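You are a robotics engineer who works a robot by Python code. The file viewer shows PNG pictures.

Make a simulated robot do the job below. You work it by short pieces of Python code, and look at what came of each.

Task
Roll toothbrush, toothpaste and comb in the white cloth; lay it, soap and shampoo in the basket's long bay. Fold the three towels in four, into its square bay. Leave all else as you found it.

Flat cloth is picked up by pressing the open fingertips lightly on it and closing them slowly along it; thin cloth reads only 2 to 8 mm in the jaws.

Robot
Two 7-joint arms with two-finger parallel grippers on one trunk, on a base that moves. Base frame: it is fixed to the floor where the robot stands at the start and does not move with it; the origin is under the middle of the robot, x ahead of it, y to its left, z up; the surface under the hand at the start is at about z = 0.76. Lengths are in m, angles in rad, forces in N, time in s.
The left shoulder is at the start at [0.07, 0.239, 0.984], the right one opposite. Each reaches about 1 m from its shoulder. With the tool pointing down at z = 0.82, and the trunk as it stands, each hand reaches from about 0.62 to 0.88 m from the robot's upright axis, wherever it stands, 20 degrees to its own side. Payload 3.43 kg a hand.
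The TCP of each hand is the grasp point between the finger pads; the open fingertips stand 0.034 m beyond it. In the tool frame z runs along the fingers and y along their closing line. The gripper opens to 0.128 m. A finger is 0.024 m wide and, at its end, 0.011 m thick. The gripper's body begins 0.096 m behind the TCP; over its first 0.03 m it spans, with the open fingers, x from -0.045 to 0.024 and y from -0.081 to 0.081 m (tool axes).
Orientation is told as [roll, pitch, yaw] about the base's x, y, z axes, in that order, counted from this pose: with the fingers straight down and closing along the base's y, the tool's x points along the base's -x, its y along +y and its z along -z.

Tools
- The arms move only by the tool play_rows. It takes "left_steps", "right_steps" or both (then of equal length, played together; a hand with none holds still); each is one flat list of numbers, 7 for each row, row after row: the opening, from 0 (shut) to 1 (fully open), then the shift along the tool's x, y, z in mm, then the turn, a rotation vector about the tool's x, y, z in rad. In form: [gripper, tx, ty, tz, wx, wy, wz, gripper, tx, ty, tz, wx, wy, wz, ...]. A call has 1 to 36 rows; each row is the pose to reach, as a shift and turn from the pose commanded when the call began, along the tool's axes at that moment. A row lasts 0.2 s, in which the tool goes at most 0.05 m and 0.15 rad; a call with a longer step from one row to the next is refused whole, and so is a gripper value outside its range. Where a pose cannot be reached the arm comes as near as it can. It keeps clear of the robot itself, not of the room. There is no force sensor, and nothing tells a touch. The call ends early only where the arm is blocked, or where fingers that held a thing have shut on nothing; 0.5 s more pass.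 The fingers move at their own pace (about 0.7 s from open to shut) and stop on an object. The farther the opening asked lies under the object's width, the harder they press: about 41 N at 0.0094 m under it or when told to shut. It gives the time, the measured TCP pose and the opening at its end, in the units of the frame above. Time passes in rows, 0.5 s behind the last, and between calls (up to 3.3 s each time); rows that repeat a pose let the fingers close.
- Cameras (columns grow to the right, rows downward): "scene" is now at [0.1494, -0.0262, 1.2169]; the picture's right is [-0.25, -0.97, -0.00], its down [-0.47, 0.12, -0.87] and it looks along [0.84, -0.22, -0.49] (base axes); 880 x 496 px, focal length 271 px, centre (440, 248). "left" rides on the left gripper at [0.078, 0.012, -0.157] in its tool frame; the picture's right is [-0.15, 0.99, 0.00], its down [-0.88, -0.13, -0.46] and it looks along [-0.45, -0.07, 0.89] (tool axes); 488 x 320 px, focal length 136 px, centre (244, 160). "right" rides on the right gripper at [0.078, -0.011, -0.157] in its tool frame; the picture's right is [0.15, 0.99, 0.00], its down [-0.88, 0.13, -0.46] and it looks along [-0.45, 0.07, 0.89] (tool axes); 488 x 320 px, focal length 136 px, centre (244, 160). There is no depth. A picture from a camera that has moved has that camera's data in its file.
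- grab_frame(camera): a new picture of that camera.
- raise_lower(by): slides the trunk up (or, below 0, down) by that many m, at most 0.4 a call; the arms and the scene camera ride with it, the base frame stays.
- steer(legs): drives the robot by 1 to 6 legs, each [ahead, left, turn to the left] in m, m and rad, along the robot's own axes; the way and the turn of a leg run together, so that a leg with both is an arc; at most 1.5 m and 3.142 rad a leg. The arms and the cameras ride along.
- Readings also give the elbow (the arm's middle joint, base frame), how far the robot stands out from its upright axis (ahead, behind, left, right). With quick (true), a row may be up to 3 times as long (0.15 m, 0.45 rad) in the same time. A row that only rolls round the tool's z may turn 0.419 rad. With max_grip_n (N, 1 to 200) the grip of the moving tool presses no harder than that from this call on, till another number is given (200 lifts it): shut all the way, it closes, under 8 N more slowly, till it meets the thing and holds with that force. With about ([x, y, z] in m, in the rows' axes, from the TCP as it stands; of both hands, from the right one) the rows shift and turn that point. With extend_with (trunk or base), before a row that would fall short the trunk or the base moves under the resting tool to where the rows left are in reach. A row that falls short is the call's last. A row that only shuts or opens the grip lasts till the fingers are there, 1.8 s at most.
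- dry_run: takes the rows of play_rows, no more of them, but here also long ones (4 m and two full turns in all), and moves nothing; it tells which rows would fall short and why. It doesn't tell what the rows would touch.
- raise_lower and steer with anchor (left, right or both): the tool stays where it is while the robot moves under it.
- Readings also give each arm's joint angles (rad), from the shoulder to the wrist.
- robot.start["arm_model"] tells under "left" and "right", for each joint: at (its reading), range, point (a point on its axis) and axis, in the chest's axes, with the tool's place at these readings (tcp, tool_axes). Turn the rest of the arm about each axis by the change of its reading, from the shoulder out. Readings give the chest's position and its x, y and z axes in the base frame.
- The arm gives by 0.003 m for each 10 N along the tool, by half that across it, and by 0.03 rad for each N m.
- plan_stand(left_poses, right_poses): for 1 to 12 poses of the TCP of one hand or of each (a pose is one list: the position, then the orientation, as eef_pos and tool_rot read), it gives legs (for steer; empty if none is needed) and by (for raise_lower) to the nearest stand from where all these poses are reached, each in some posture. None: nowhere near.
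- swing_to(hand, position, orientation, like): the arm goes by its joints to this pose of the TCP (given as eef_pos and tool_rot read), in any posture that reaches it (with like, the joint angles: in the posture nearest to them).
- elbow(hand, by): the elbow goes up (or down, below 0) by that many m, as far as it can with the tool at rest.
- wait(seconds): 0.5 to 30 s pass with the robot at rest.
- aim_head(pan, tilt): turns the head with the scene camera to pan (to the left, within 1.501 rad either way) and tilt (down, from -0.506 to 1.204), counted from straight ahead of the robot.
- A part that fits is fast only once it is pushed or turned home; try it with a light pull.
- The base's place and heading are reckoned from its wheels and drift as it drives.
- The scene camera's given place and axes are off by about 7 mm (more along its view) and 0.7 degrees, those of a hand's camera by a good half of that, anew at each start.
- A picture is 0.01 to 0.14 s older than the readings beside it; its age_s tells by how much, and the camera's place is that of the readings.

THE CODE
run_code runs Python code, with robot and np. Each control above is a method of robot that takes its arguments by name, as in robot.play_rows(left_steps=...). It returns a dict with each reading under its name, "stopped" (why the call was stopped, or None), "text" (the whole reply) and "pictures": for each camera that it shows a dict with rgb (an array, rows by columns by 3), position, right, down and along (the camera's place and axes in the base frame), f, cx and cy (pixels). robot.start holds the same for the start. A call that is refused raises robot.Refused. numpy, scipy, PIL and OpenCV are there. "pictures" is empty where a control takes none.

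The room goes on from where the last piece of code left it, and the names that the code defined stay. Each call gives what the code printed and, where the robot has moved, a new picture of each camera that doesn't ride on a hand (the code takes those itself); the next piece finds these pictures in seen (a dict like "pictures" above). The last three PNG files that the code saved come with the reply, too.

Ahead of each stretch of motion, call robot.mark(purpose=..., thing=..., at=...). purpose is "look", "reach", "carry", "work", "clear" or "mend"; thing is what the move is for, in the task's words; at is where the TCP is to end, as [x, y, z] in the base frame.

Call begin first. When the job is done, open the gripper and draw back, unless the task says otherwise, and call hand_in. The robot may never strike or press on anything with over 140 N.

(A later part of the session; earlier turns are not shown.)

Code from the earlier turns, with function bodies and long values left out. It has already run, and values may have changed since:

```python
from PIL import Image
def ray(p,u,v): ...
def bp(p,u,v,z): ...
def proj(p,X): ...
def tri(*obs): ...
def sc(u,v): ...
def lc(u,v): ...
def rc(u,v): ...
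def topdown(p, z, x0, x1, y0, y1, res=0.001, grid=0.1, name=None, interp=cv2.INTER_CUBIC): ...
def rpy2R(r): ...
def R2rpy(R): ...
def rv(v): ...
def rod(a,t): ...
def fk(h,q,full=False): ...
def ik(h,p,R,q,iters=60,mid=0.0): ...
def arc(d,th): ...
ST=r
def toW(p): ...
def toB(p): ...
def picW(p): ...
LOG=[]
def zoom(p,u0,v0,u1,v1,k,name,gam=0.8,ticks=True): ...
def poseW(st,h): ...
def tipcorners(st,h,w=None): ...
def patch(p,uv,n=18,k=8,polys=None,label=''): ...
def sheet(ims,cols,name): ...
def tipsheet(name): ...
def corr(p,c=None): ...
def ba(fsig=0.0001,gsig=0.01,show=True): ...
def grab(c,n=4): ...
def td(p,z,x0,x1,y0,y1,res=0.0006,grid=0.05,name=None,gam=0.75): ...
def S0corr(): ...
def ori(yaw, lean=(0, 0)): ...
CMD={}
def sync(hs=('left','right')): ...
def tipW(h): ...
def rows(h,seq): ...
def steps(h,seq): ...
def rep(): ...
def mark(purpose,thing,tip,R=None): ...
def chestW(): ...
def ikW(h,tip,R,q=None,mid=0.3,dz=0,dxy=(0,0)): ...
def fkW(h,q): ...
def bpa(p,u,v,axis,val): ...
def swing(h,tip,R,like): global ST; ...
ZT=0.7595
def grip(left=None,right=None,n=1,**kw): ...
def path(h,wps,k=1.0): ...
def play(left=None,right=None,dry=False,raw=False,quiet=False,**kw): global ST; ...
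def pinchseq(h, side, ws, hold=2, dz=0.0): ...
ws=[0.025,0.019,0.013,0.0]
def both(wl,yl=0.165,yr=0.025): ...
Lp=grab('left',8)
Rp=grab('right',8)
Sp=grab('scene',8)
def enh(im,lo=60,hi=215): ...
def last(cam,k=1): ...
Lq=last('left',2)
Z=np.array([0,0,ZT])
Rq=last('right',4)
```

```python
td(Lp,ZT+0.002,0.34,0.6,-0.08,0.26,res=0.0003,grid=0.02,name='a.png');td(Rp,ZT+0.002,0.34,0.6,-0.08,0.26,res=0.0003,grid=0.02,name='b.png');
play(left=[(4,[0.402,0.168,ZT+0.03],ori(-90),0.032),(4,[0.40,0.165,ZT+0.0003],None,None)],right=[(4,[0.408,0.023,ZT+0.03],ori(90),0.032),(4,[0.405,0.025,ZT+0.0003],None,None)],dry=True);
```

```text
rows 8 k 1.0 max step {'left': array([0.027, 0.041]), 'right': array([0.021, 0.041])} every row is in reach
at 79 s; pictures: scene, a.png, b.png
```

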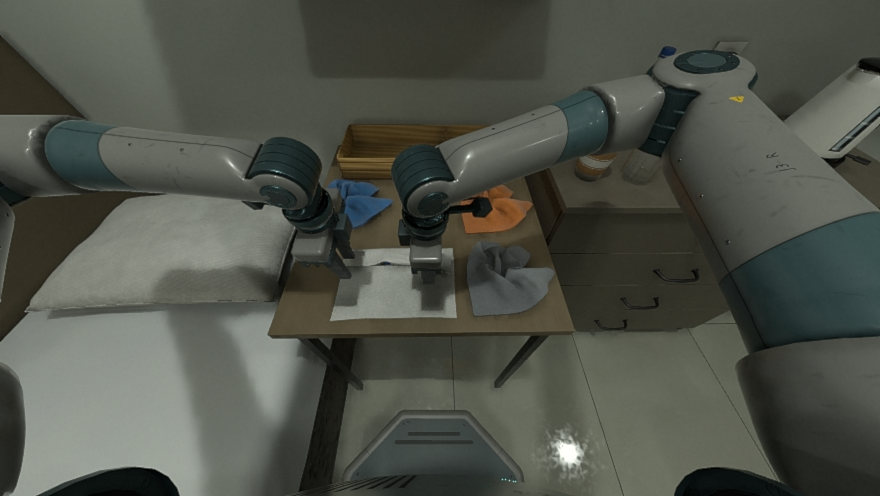

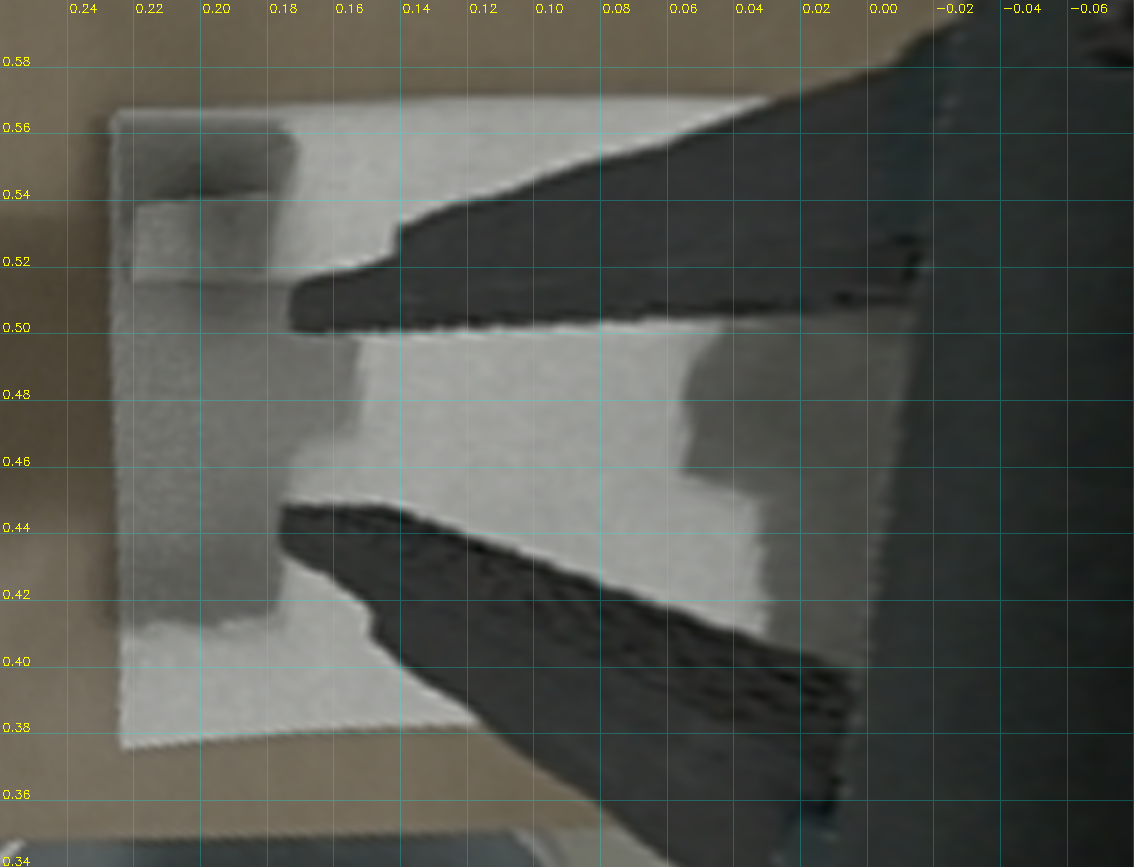

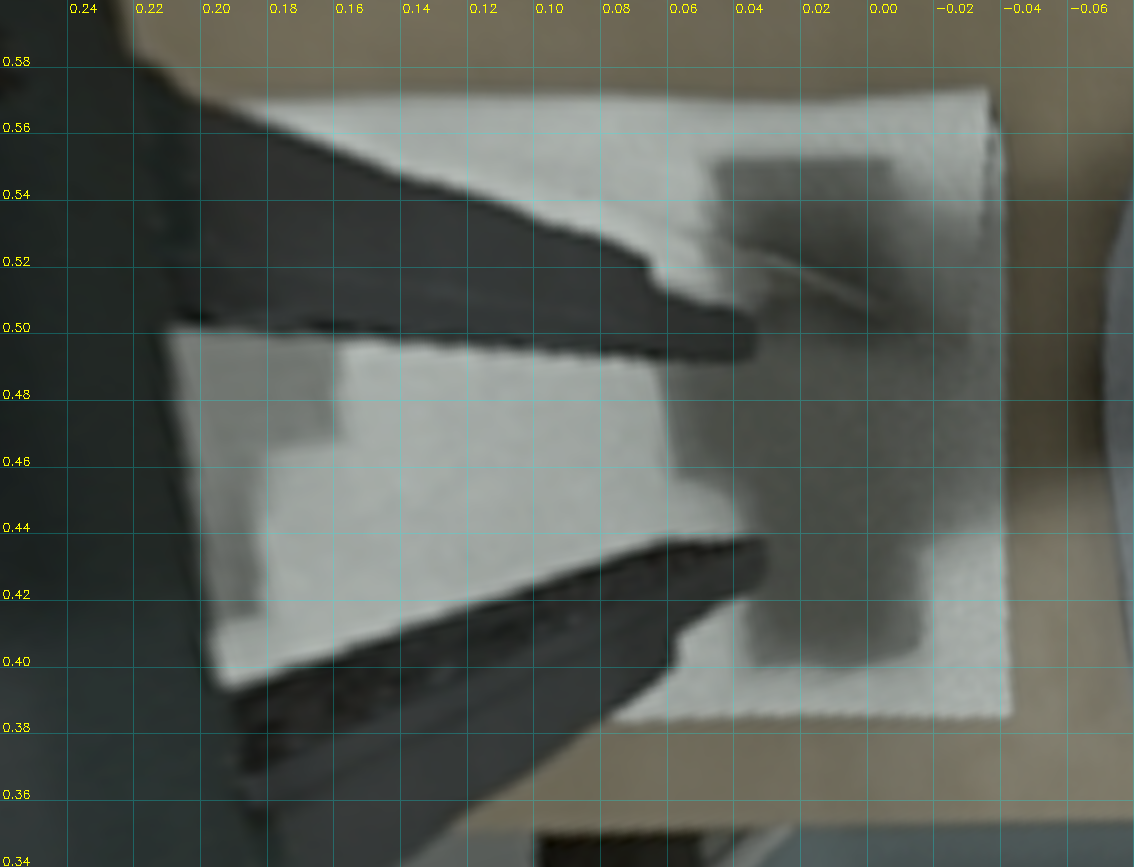

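```python
def pinchseq(h,side,ws,hold=2,dz=0.0):
    p,R,g=CMD[h]; w0=ST[h+'_gripper_width']; s=[]
    wg=[g]+list(ws); wa=list(ws)+[ws[-1]]
    for a,b in zip(wa,wg):
        s.append((p+side*R[:,1]*(w0-max(a,0.005))/2+[0,0,dz],R,b))
    return s+[s[-1]]*hold
mark('reach','white cloth',[0.40,0.165,ZT])
play(left=[(4,[0.402,0.168,ZT+0.03],ori(-90),0.031),(4,[0.400,0.165,ZT+0.0],None,None)],right=[(4,[0.407,0.023,ZT+0.03],ori(90),0.031),(4,[0.4045,0.025,ZT+0.0003],None,None)])
mark('work','white cloth',[0.41,0.165,ZT])
play(left=pinchseq('left',1,ws),right=pinchseq('right',-1,ws),raw=True)
Lp=grab('left'); Rp=grab('right')
zoom(Lp,160,70,340,220,5,'a.png');zoom(Rp,150,70,330,220,5,'b.png');
```

```text
left tip [0.3994 0.1651 0.7609] err mm [-0.6  0.1  1.4] rot err [-0.002  0.002 -0.001] w 0.0284 q [ 1.43  0.72 -1.78  2.39  1.27 -1.44  0.13] elb [0.41 0.5  1.08]
right tip [0.4045 0.0257 0.7616] err mm [-0.   0.7  1.8] rot err [0.    0.    0.002] w 0.0302 q [ 1.51  0.2  -1.83  2.13  1.37 -1.37  0.38] elb [ 0.49 -0.29  1.11]
t 81.7 chest [0.0033 0.0024 1.1394] stopped None []
left tip [0.4111 0.1647 0.761 ] err mm [-0.6 -0.3  1.5] rot err [-0.002  0.002  0.004] w 0.002 q [ 1.44  0.72 -1.78  2.36  1.29 -1.44  0.1 ] elb [0.41 0.5  1.09]
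right tip [0.4171 0.0261 0.7616] err mm [-0.   1.1  1.8] rot err [ 0.004 -0.002 -0.004] w 0.002 q [ 1.51  0.21 -1.83  2.1   1.38 -1.36  0.35] elb [ 0.49 -0.3   1.11]
t 84.0 chest [0.0035 0.0025 1.1393] stopped None []
at 84 s; pictures: scene, a.png, b.png
```

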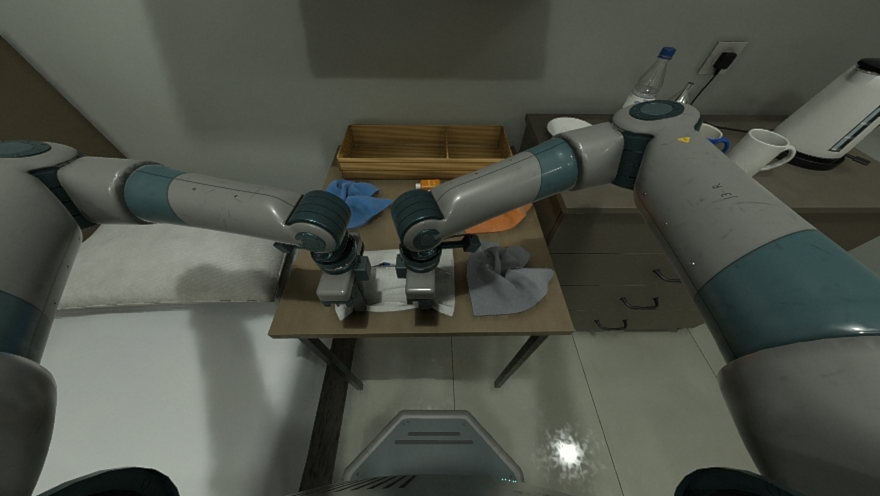

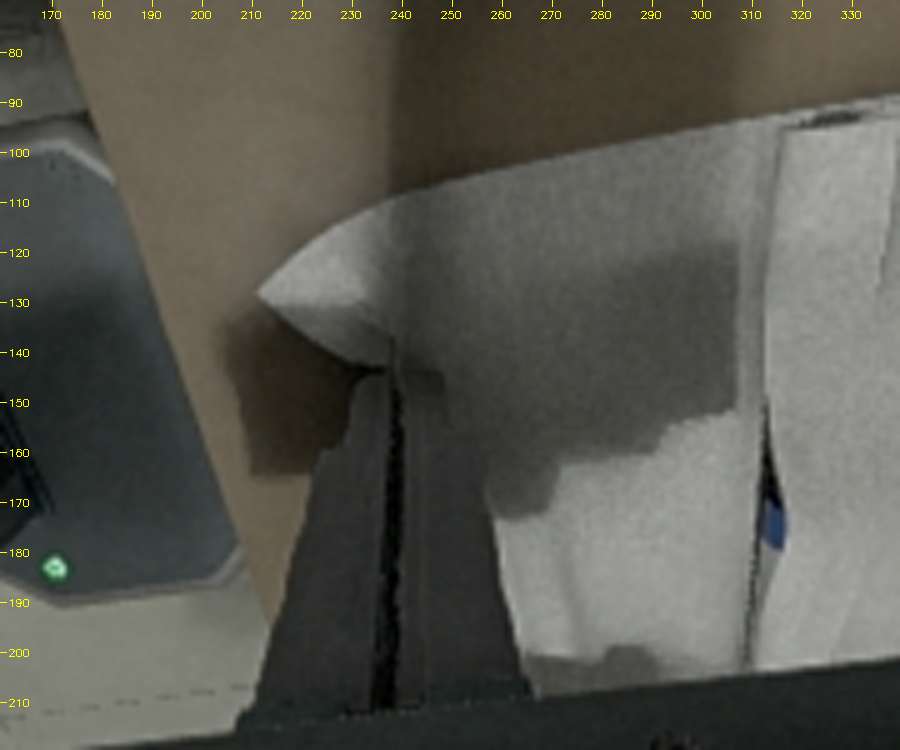

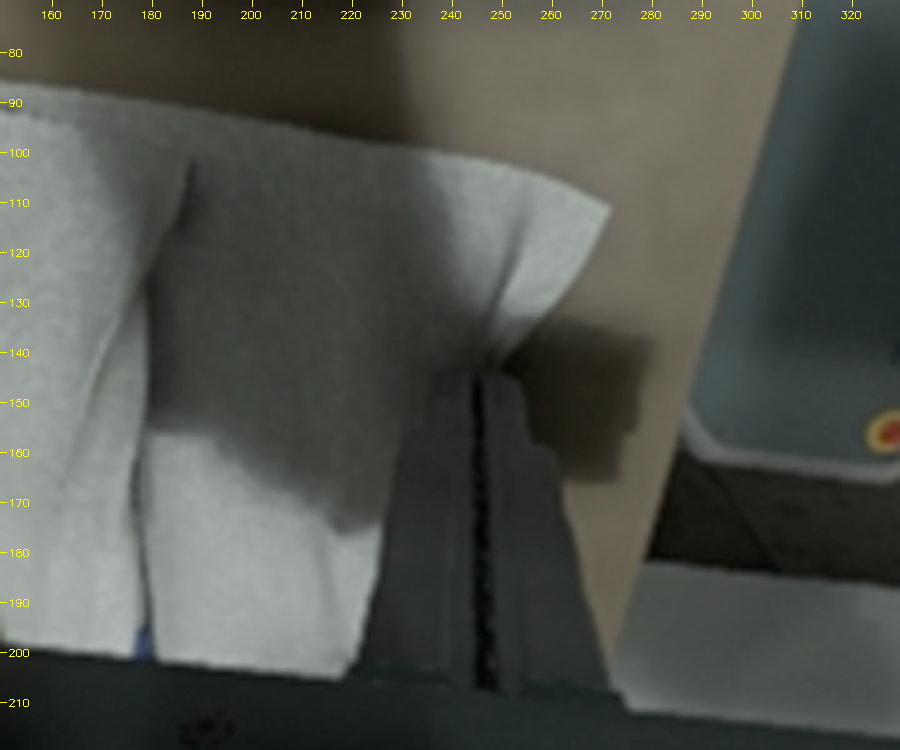

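```python
Sp=grab('scene'); print(bp(Sp,385,267,ZT+0.004),bp(Lp,310,178,ZT+0.005))
mark('work','white cloth',[0.595,0.165,ZT+0.02])
play(**both([(3,0.424,0.038,5,None),(3,0.46,0.078,14,None),(3,0.515,0.095,24,None)]))
Lp=grab('left'); Rp=grab('right'); Sp=grab('scene')
zoom(Lp,160,70,340,220,5,'a.png');zoom(Rp,150,70,330,220,5,'b.png');zoom(Sp,300,180,480,330,6,'c.png');
```

```text
[0.5133 0.1262 0.7635] [0.5162 0.1011 0.7645]
left tip [0.5153 0.1654 0.8543] err mm [ 0.3  0.4 -0.2] rot err [-0.002 -0.004  0.002] w 0.002 q [ 1.57  0.59 -1.67  1.71  1.93 -1.66 -0.45] elb [0.44 0.45 1.14]
right tip [0.5151 0.0259 0.8539] err mm [ 0.1  0.9 -0.6] rot err [ 0.003  0.002 -0.004] w 0.002 q [ 1.54  0.2  -1.63  1.49  1.95 -1.62 -0.28] elb [ 0.5  -0.29  1.13]
t 87.1 chest [0.005  0.0024 1.139 ] stopped None []
at 87 s; pictures: scene, a.png, b.png, c.png
```

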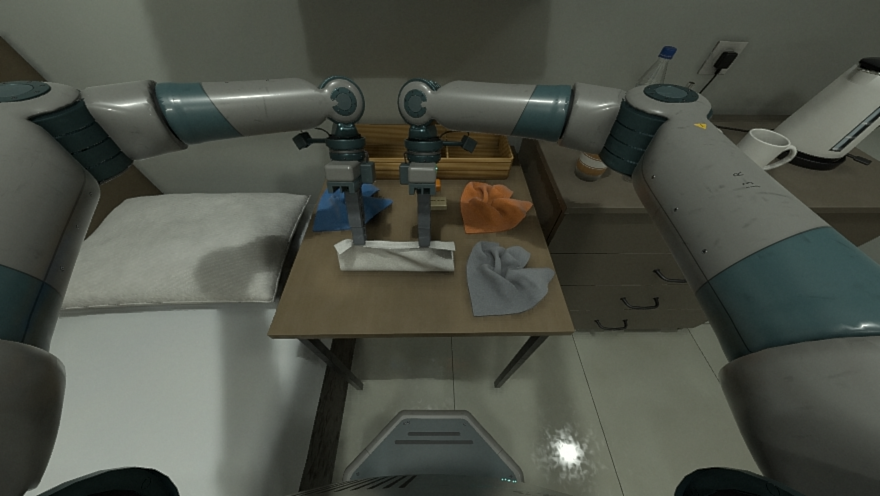

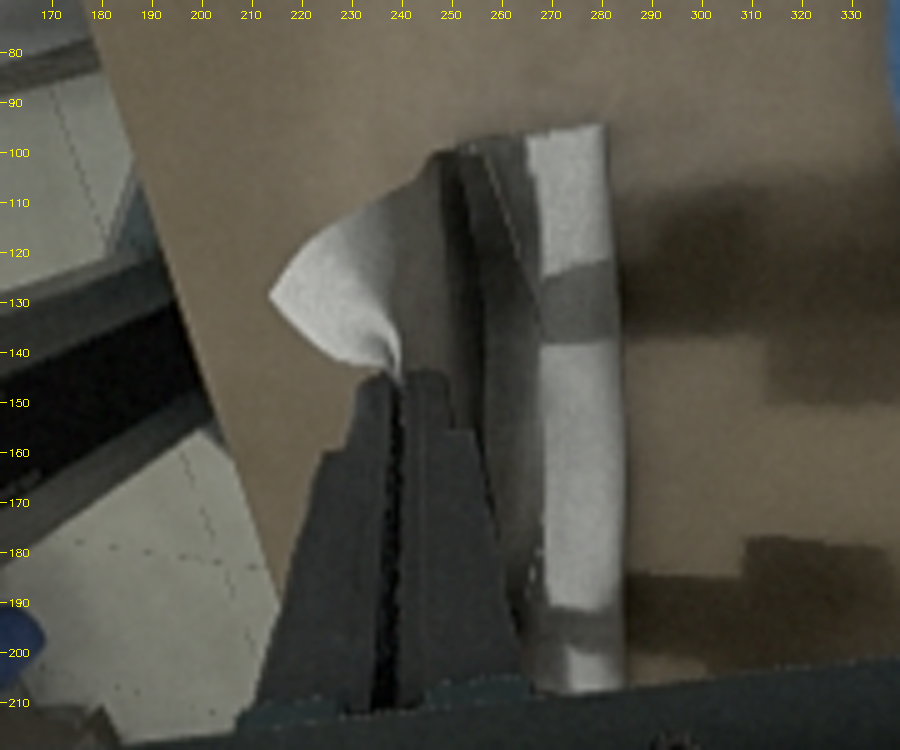

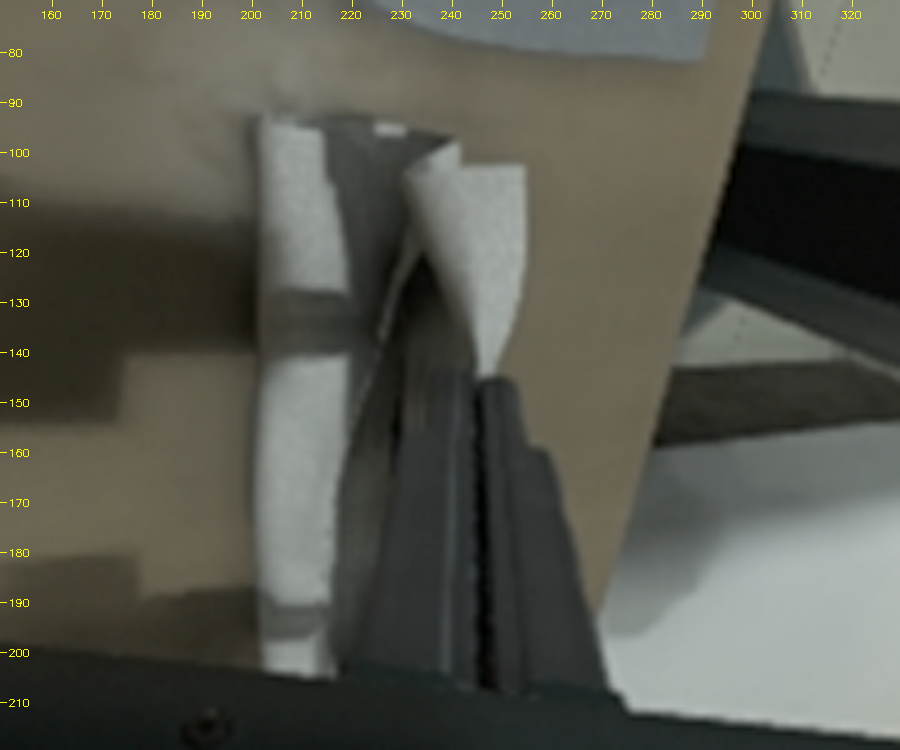

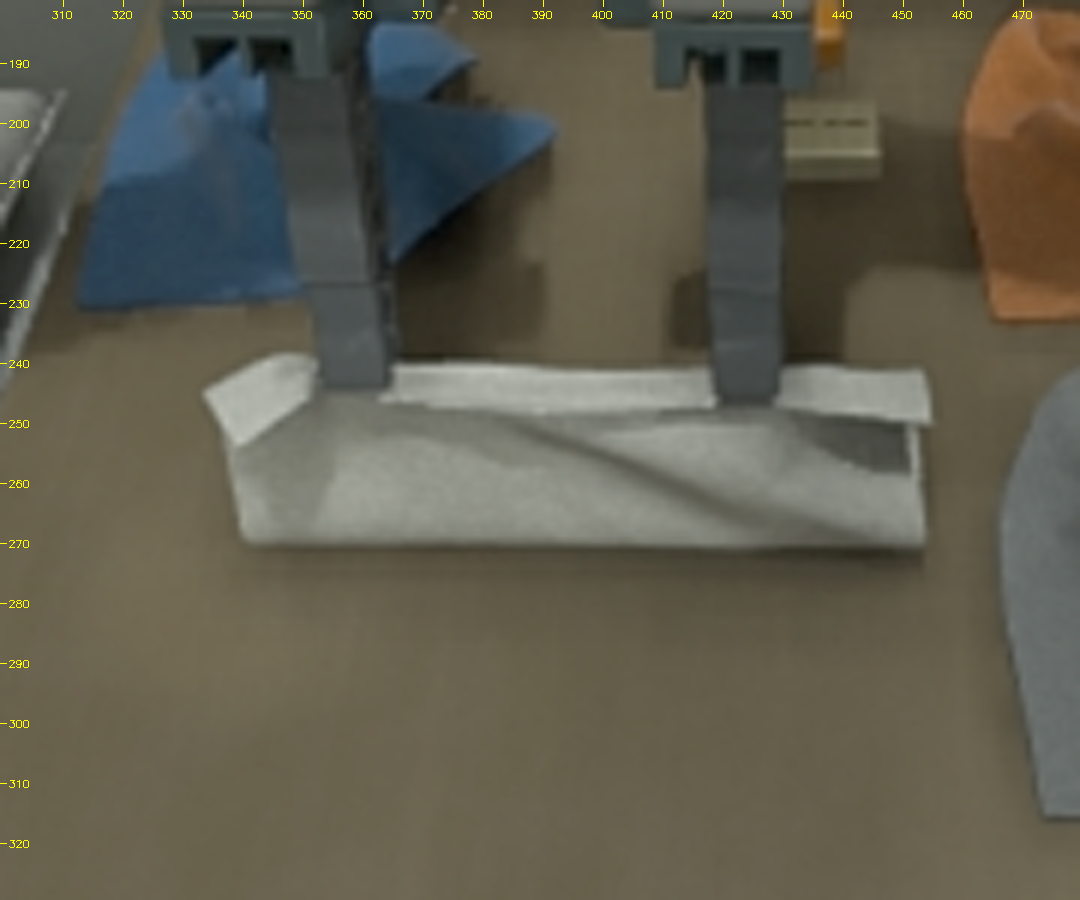

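```python
play(**both([(3,0.567,0.077,32,None),(4,0.598,0.036,38,None)]))
Lp=grab('left'); Rp=grab('right'); Sp=grab('scene')
zoom(Lp,160,70,340,220,5,'a.png');zoom(Rp,150,70,330,220,5,'b.png');zoom(Sp,300,180,480,330,6,'c.png');
print(bp(Sp,385,268,ZT+0.006))
```

```text
left tip [0.598  0.1655 0.7949] err mm [ 0.   0.5 -0.6] rot err [-0.002 -0.     0.002] w 0.002 q [ 1.44  0.32 -1.7   0.99  1.98 -1.87 -0.87] elb [0.48 0.35 1.08]
right tip [0.598  0.0257 0.7953] err mm [ 0.   0.7 -0.2] rot err [-0.004 -0.003 -0.004] w 0.002 q [ 1.42 -0.08 -1.66  0.63  1.98 -1.89 -0.81] elb [ 0.49 -0.17  1.07]
t 90.1 chest [0.0056 0.0024 1.1395] stopped None []
[0.5101 0.1252 0.7655]
at 91 s; pictures: scene, a.png, b.png, c.png
```

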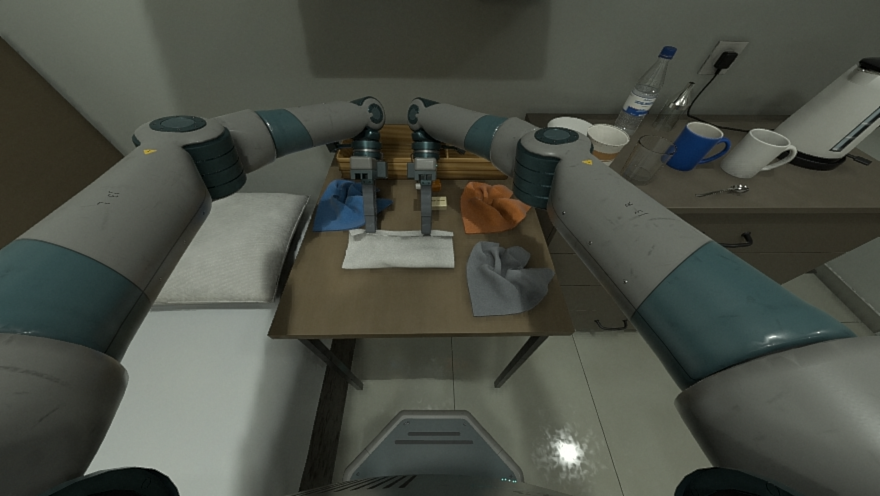

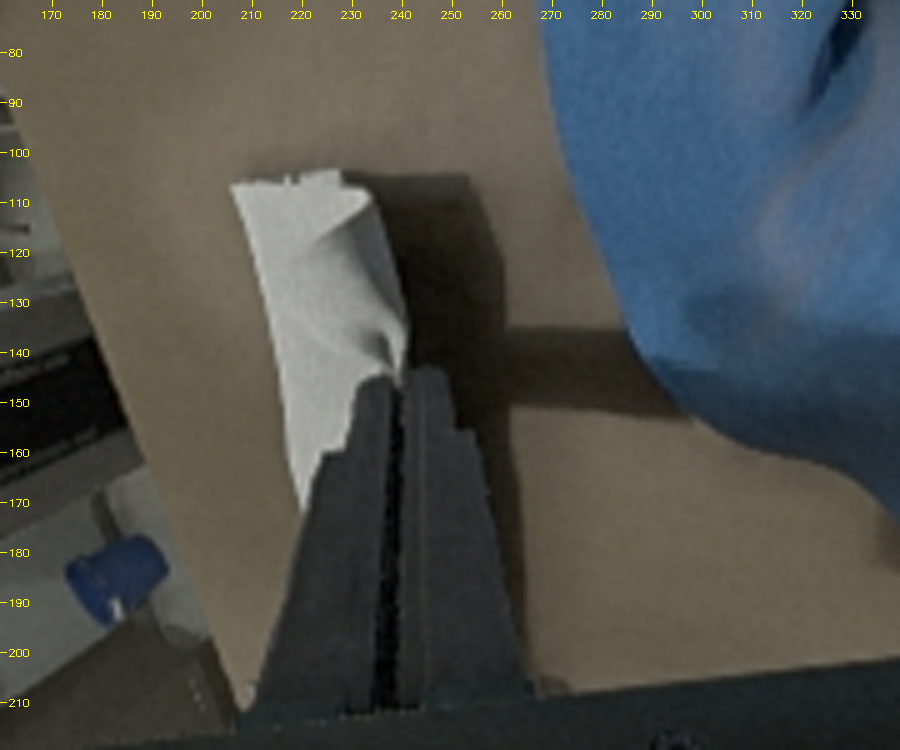

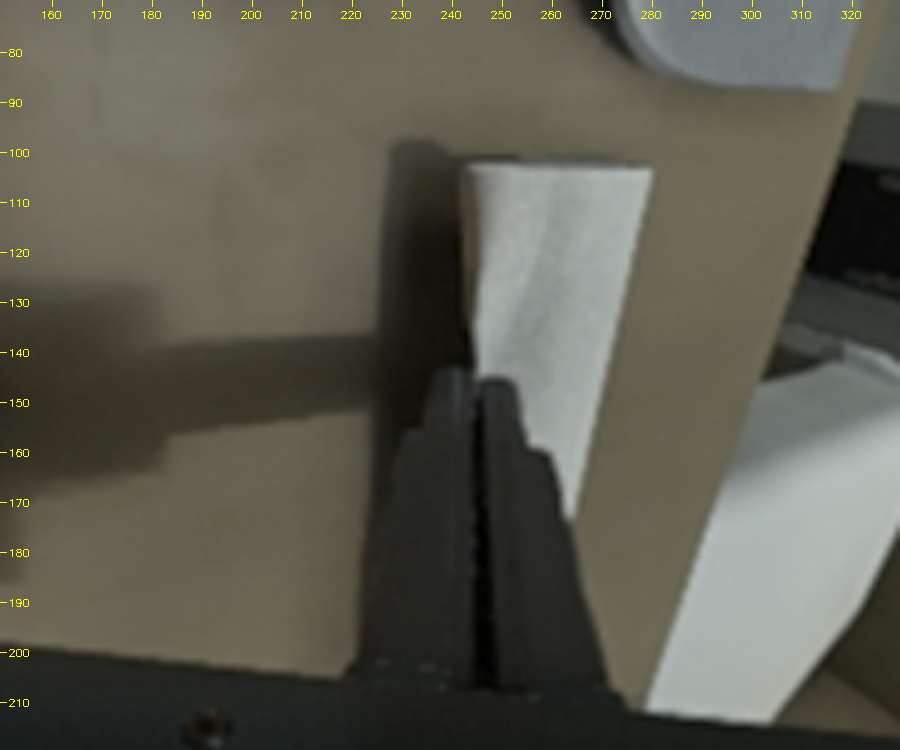

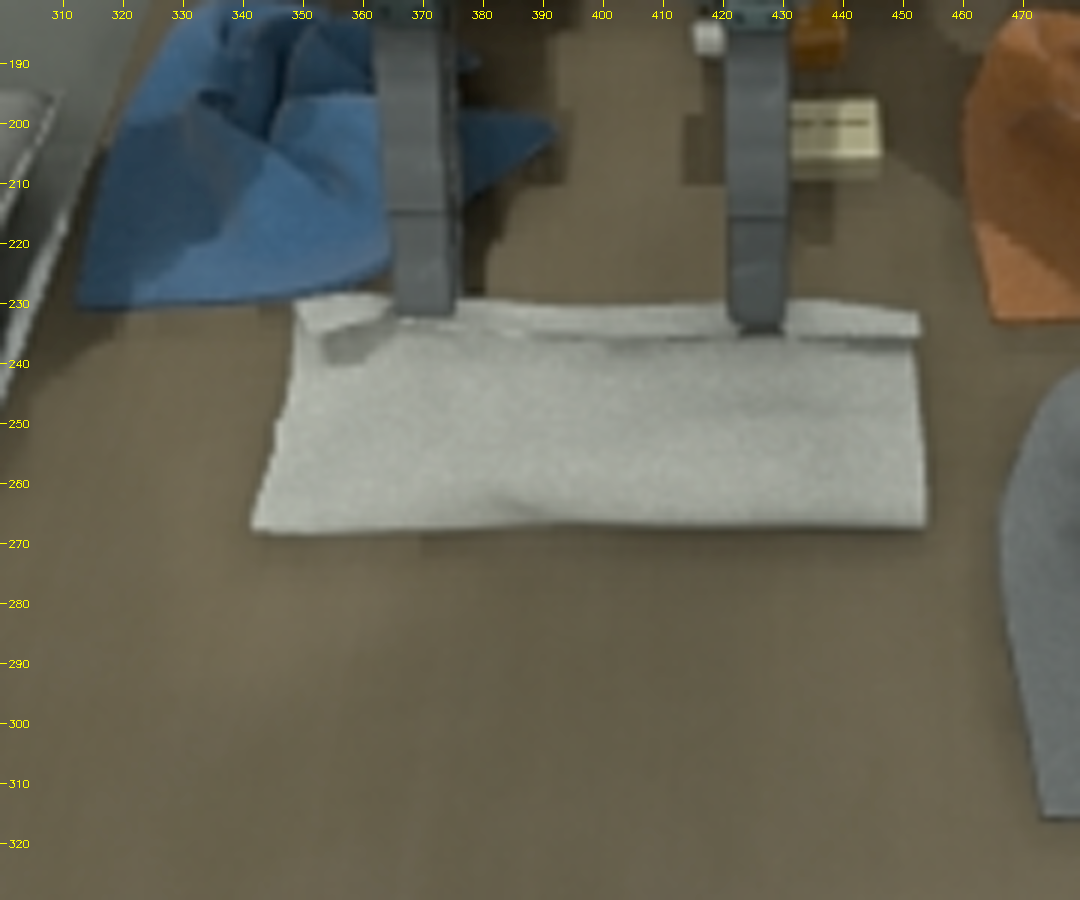

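```python
mark('clear','white cloth',[0.60,0.165,ZT+0.08])
play(**both([(2,0.588,0.044,None,0.03),(2,0.581,0.05,None,0.05),(3,0.608,0.078,30,0.055)]),quiet=True)
mark('reach','roll',[0.542,0.10,ZT+0.07])
play(left=[(8,[0.545,0.105,ZT+0.07],ori(-90,(0,0)),0.085)],right=[(8,[0.66,-0.09,ZT+0.09],ori(75,(0,0)),0.07)])
Lp=grab('left',8); Rp=grab('right',8); Sp=grab('scene',8)
zoom(Lp,160,50,340,220,5,'a.png');zoom(Rp,200,90,380,230,6,'b.png');zoom(Sp,300,180,480,330,6,'c.png');
```

```text
left tip [0.5449 0.105  0.8292] err mm [-0.1 -0.  -0.3] rot err [-0.003  0.002 -0.001] w 0.085 q [ 1.6   0.53 -1.72  1.94  1.55 -1.43 -0.16] elb [0.46 0.43 1.15]
right tip [ 0.6599 -0.0892  0.8493] err mm [-0.1  0.8 -0.2] rot err [ 0.003 -0.003 -0.   ] w 0.0699 q [ 1.64  0.4  -1.73  1.52  1.64 -1.44 -0.2 ] elb [ 0.48 -0.37  1.16]
t 96.8 chest [0.005  0.0018 1.1394] stopped None []
at 97 s; pictures: scene, a.png, b.png, c.png
```

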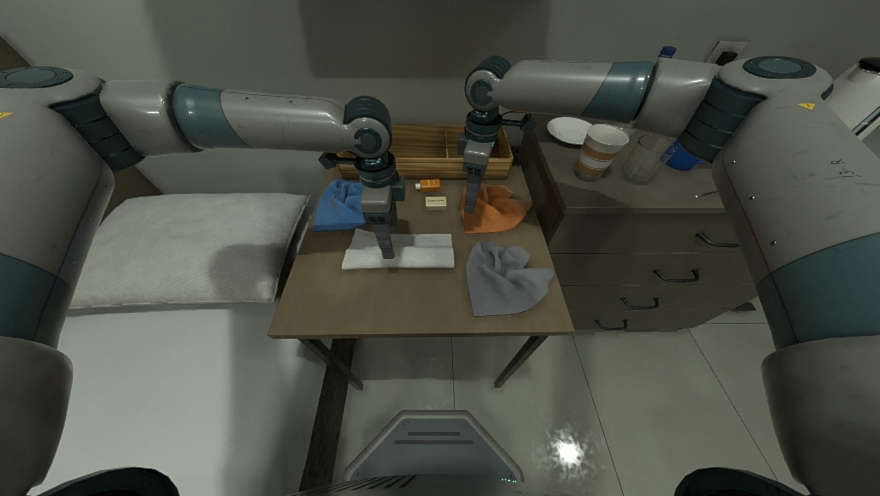

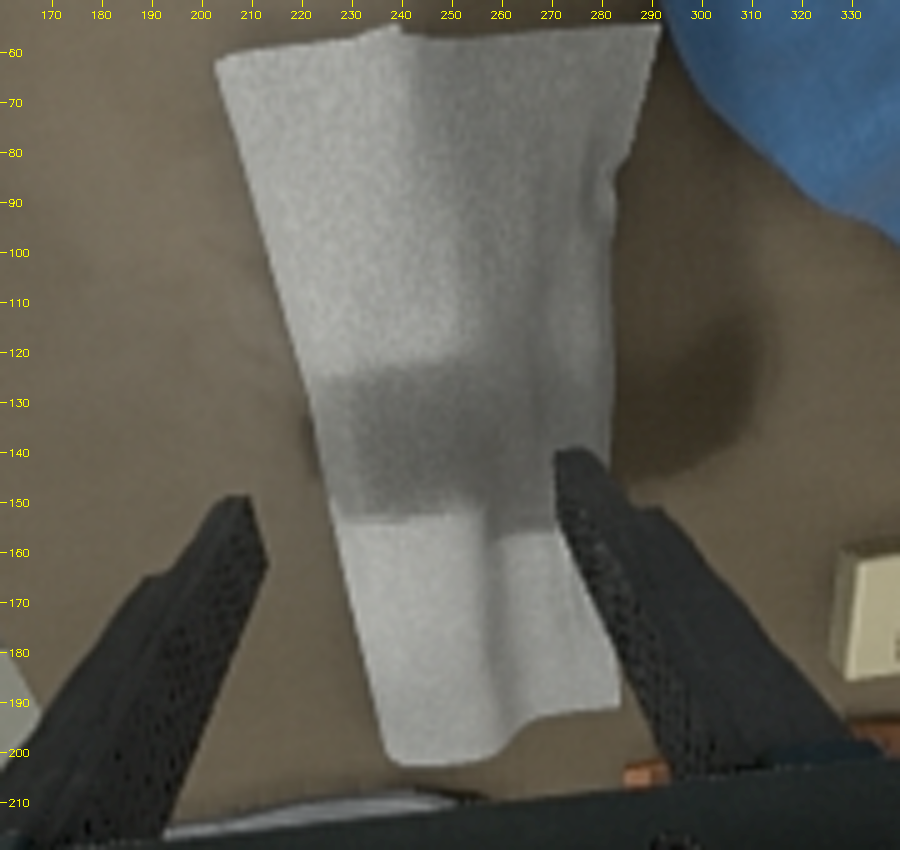

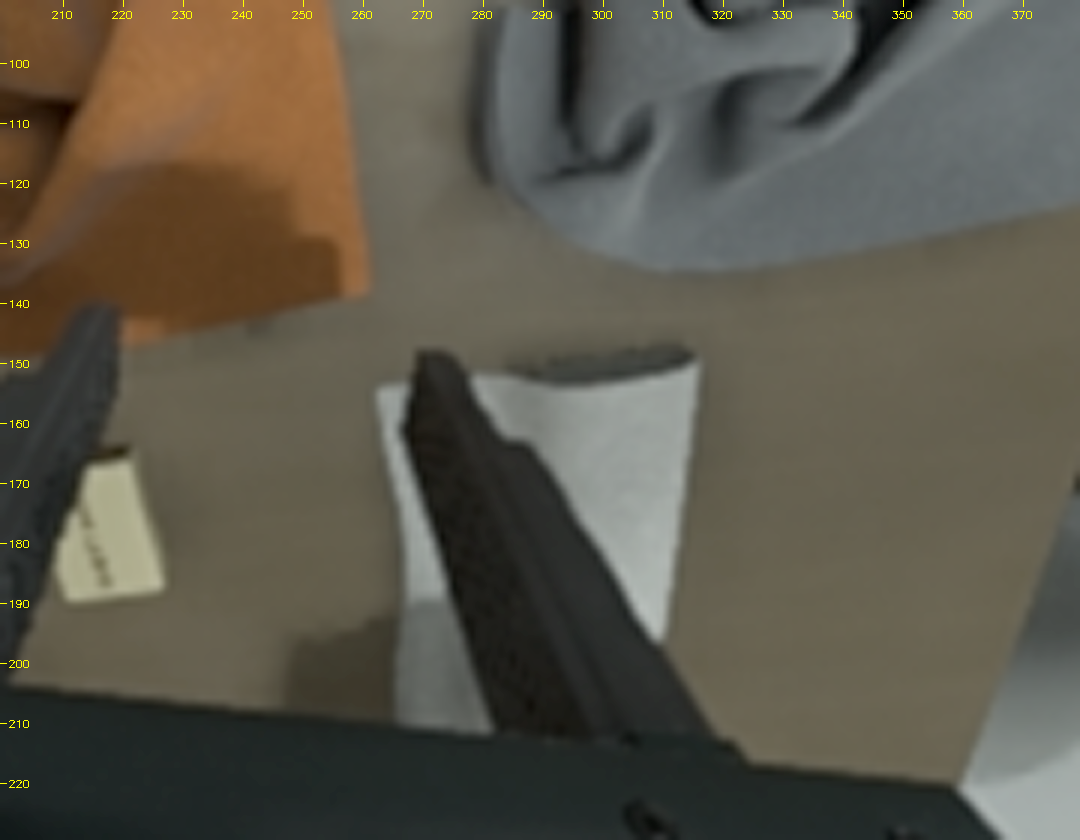

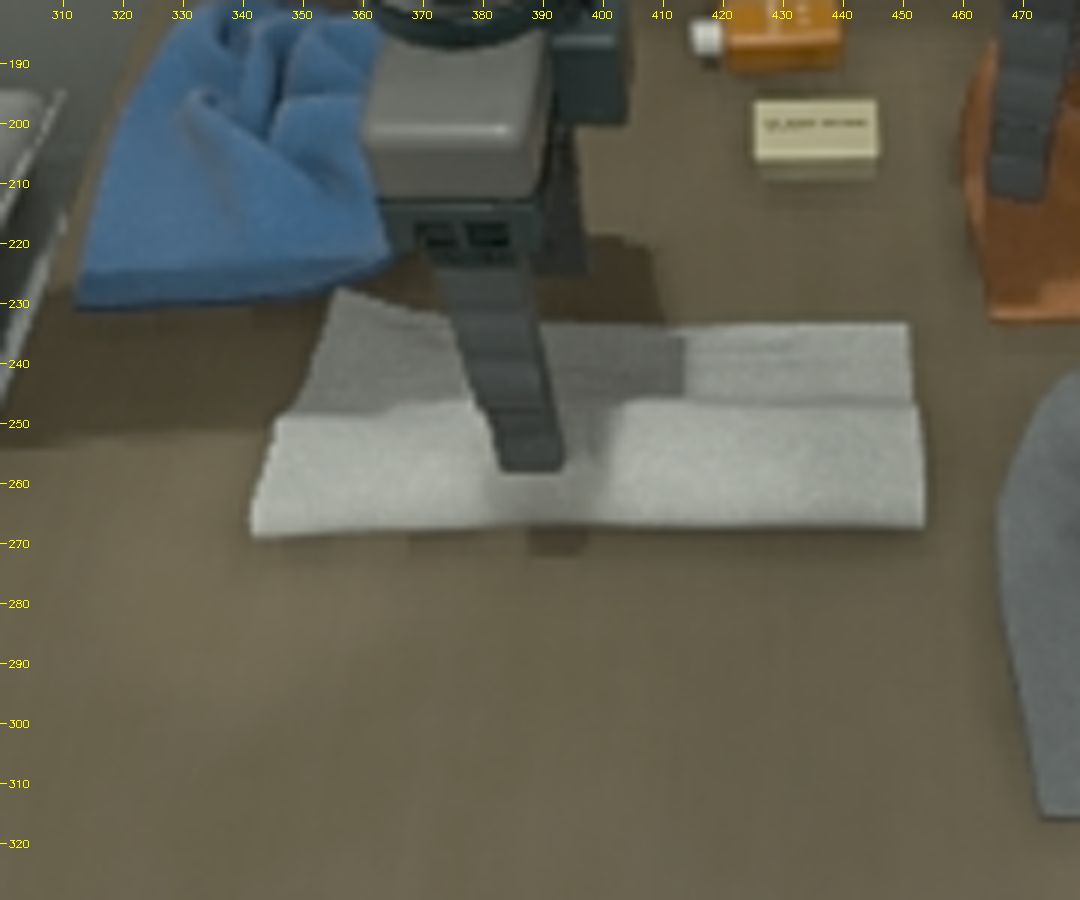

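```python
Image.fromarray(enh(td(Lp,ZT+0.012,0.46,0.68,-0.07,0.26,res=0.0003,grid=0.02),40,215)).save('c.png')
mark('reach','roll',[0.540,0.097,ZT+0.0035])
play(left=[(3,[0.541,0.098,ZT+0.035],None,0.072),(3,[0.540,0.097,ZT+0.0033],None,0.07),(3,None,None,0.05),(4,None,None,0.0)],max_grip_n=12)
Lp=grab('left',8); Rp=grab('right',8); Sp=grab('scene',8)
zoom(Lp,160,50,340,220,5,'a.png');zoom(Rp,200,90,380,230,6,'b.png');
```

```text
left tip [0.5397 0.0972 0.7627] err mm [-0.3  0.2 -0.1] rot err [ 0.002 -0.002 -0.001] w 0.0426 q [ 1.5   0.5  -1.77  1.92  1.42 -1.38 -0.13] elb [0.46 0.42 1.1 ]
right tip [ 0.6599 -0.0893  0.8493] err mm [-0.1  0.7 -0.2] rot err [ 0.003 -0.003 -0.   ] w 0.0699 q [ 1.64  0.4  -1.73  1.52  1.64 -1.44 -0.2 ] elb [ 0.48 -0.37  1.16]
t 101.3 chest [0.0049 0.0017 1.1394] stopped None []
at 101 s; pictures: scene, c.png, a.png, b.png
```

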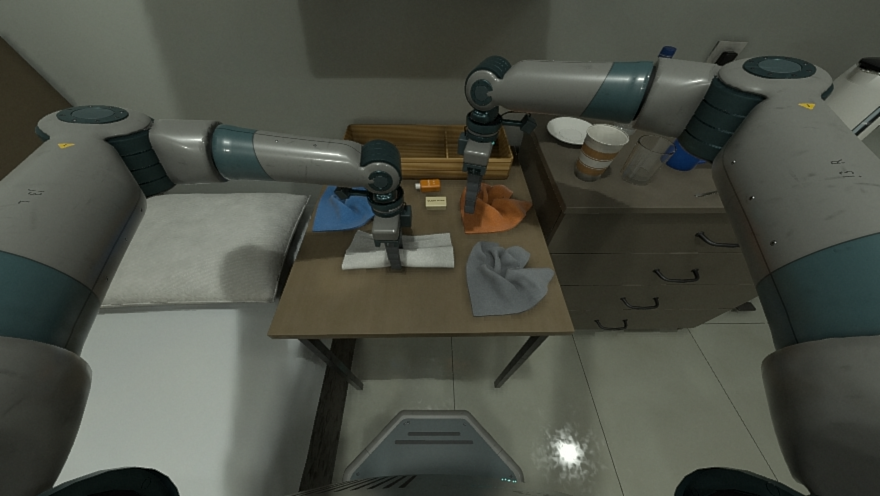

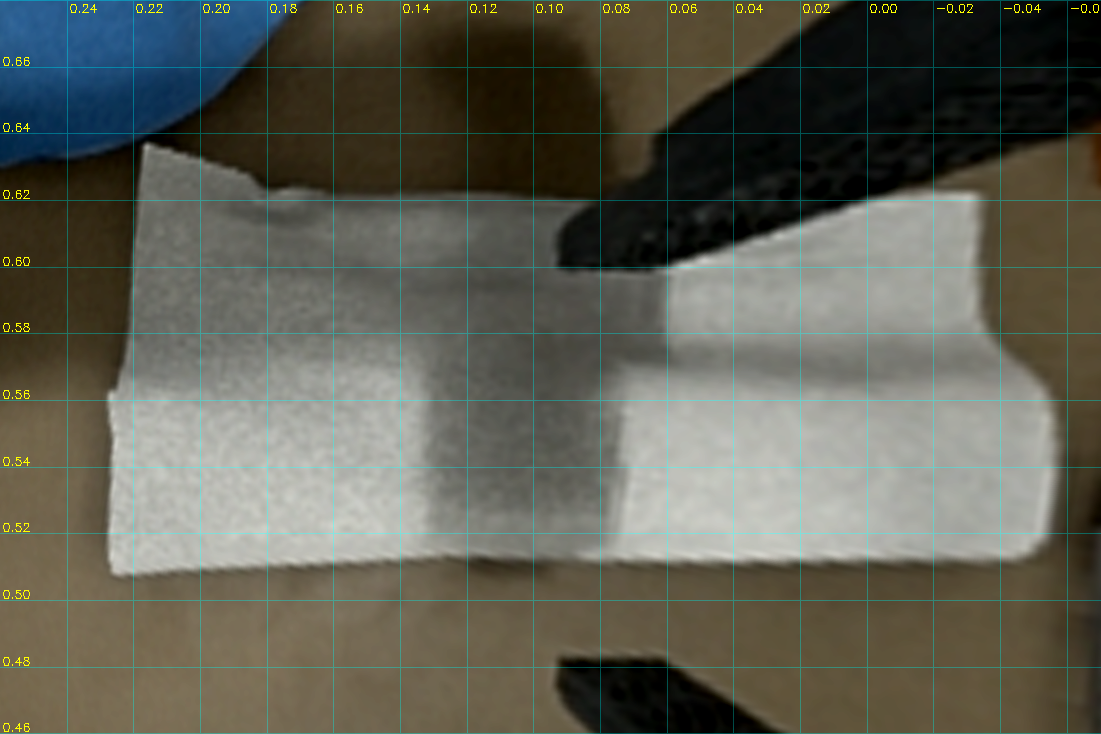

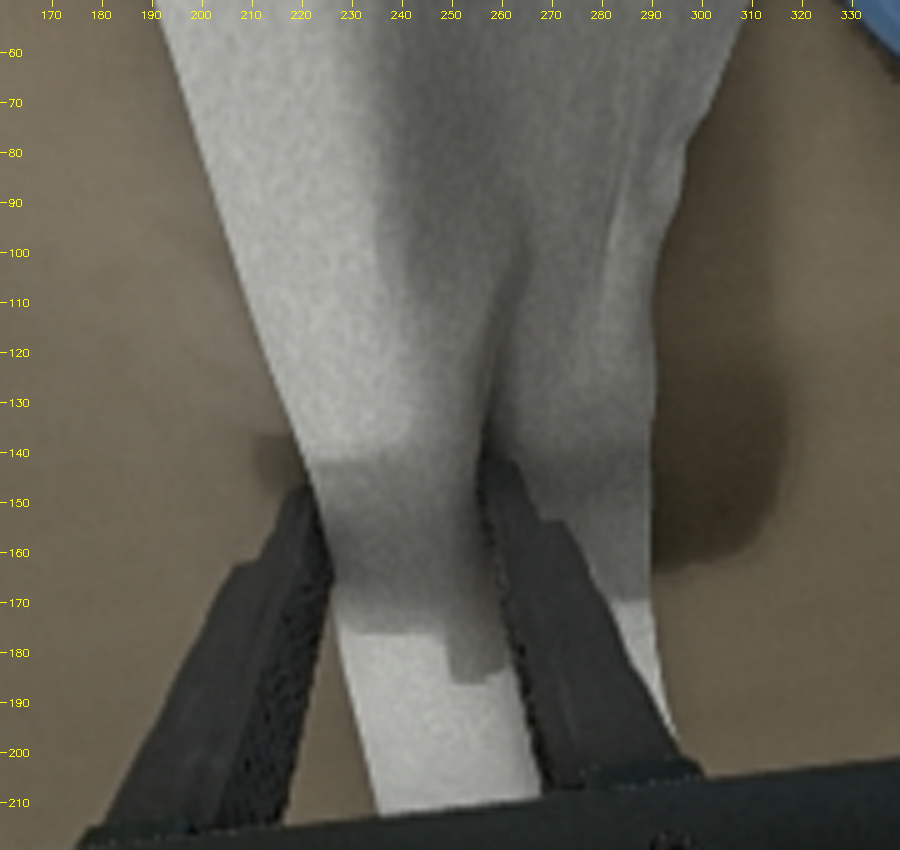

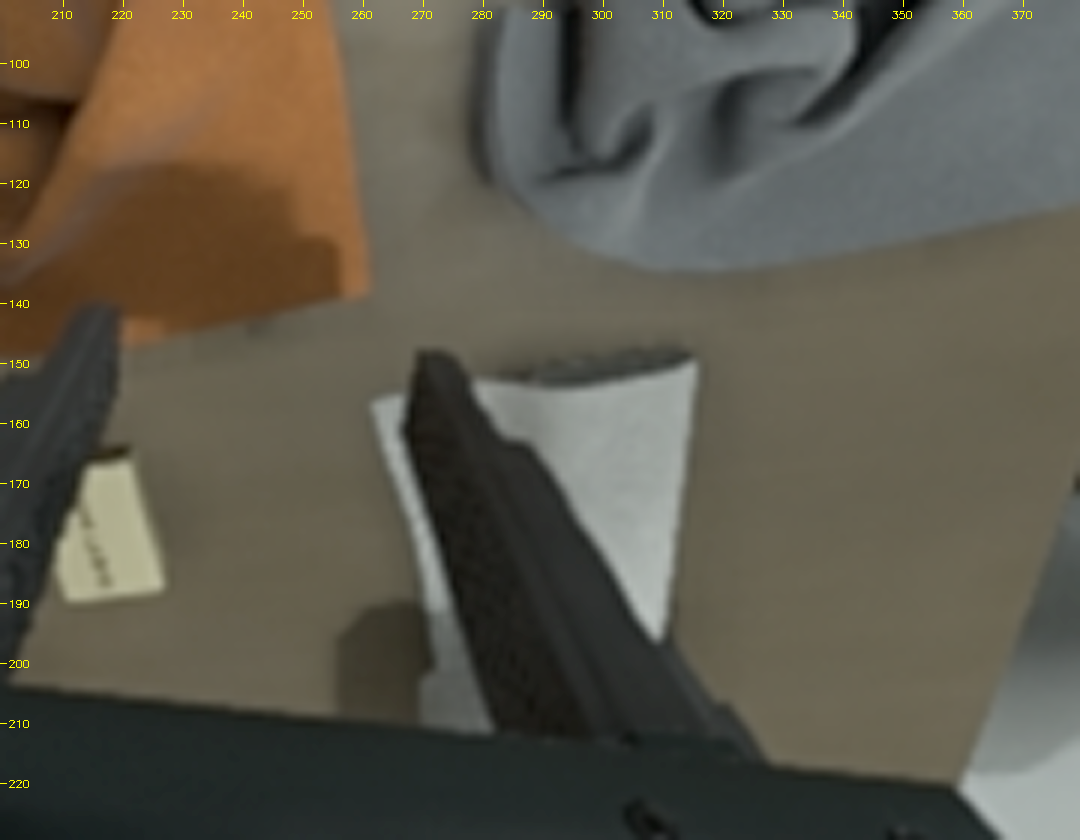

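```python
mark('carry','roll',[0.96,0.136,ZT+0.012])
play(left=[(3,[0.543,0.097,ZT+0.025],None,None),(4,[0.56,0.105,ZT+0.085],None,None)])
Lp=grab('left',8); Rp=grab('right',8); Sp=grab('scene',8)
zoom(Lp,160,30,340,220,5,'a.png');zoom(Rp,220,110,380,230,7,'b.png');zoom(Sp,300,180,480,330,6,'c.png');
```

```text
left tip [0.5604 0.1055 0.8438] err mm [ 0.4  0.5 -0.7] rot err [-0.002  0.    -0.001] w 0.0328 q [ 1.62  0.52 -1.7   1.9   1.57 -1.46 -0.2 ] elb [0.46 0.43 1.15]
right tip [ 0.6599 -0.0893  0.8492] err mm [-0.1  0.7 -0.3] rot err [ 0.003 -0.003 -0.   ] w 0.0699 q [ 1.64  0.4  -1.73  1.52  1.64 -1.44 -0.2 ] elb [ 0.48 -0.37  1.16]
t 103.3 chest [0.005  0.0017 1.1399] stopped stopped in row 7 (left hand): the held thing left the tool; the commanded pose is now the measured one []
Traceback (most recent call last):
  File "code44", line 3, in <module>
    play(left=[(3,[0.543,0.097,ZT+0.025],None,None),(4,[0.56,0.105,ZT+0.085],None,None)])
    ~~~~^^^^^^^^^^^^^^^^^^^^^^^^^^^^^^^^^^^^^^^^^^^^^^^^^^^^^^^^^^^^^^^^^^^^^^^^^^^^^^^^^
  File "code19", line 36, in play
    raise RuntimeError('stopped: '+str(ST['stopped']))
RuntimeError: stopped: stopped in row 7 (left hand): the held thing left the tool; the commanded pose is now the measured one
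at 103 s; pictures: scene
```

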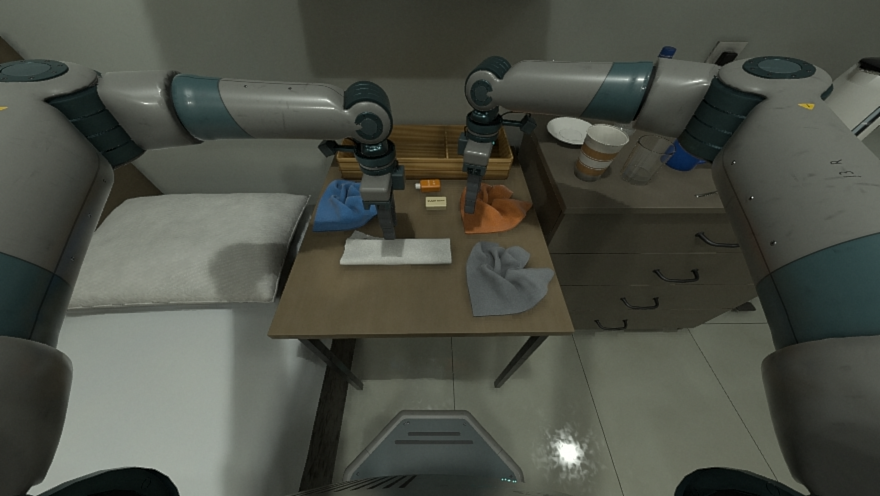

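```python
sync(['left']); CMD['left']=CMD['left'][:2]+(0.0,)
Lp=grab('left',8); Rp=grab('right',8); Sp=grab('scene',8)
print(ST['text'])
Image.fromarray(enh(zoom(Lp,170,30,320,220,6,None),50,225)).save('a.png');Image.fromarray(enh(zoom(Rp,240,120,350,230,9,None),50,225)).save('b.png');Image.fromarray(enh(zoom(Sp,320,210,470,290,8,None),50,225)).save('c.png')
```

```text
t: 103.3
left_eef_pos: [0.8568, -0.3682, 0.8778]
left_tool_rot: [0.0, -0.002, 3.1]
left_gripper_width: 0.0328
left_joint angles: [1.618, 0.524, -1.698, 1.897, 1.571, -1.457, -0.201]
left_elbow: [1.182, -0.277, 1.154]
right_eef_pos: [0.6579, -0.4597, 0.8832]
right_tool_rot: [-0.002, -0.004, -0.302]
right_gripper_width: 0.0699
right_joint angles: [1.641, 0.4, -1.73, 1.518, 1.637, -1.436, -0.201]
right_elbow: [0.38, -0.265, 1.163]
left joints allow a turn about the tool's z of: [2.793, -3.142]
trunk travel left (down, up): [-0.62, 0.32]
robot x, y, heading: [0.7738, 0.196, -1.611]
stands out: [0.73, 0.3, 0.5, 0.45]
chest position: [0.7753, 0.1909, 1.1399]
chest axes: [[-0.0401, -0.9992, -0.0048], [0.9992, -0.0401, -0.0001], [-0.0001, -0.0048, 1.0]]
head pan, tilt: [0.002, 0.899]
stopped in row 7 (left hand): the held thing left the tool; the commanded pose is now the measured one
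at 105 s; pictures: a.png, b.png, c.png
```

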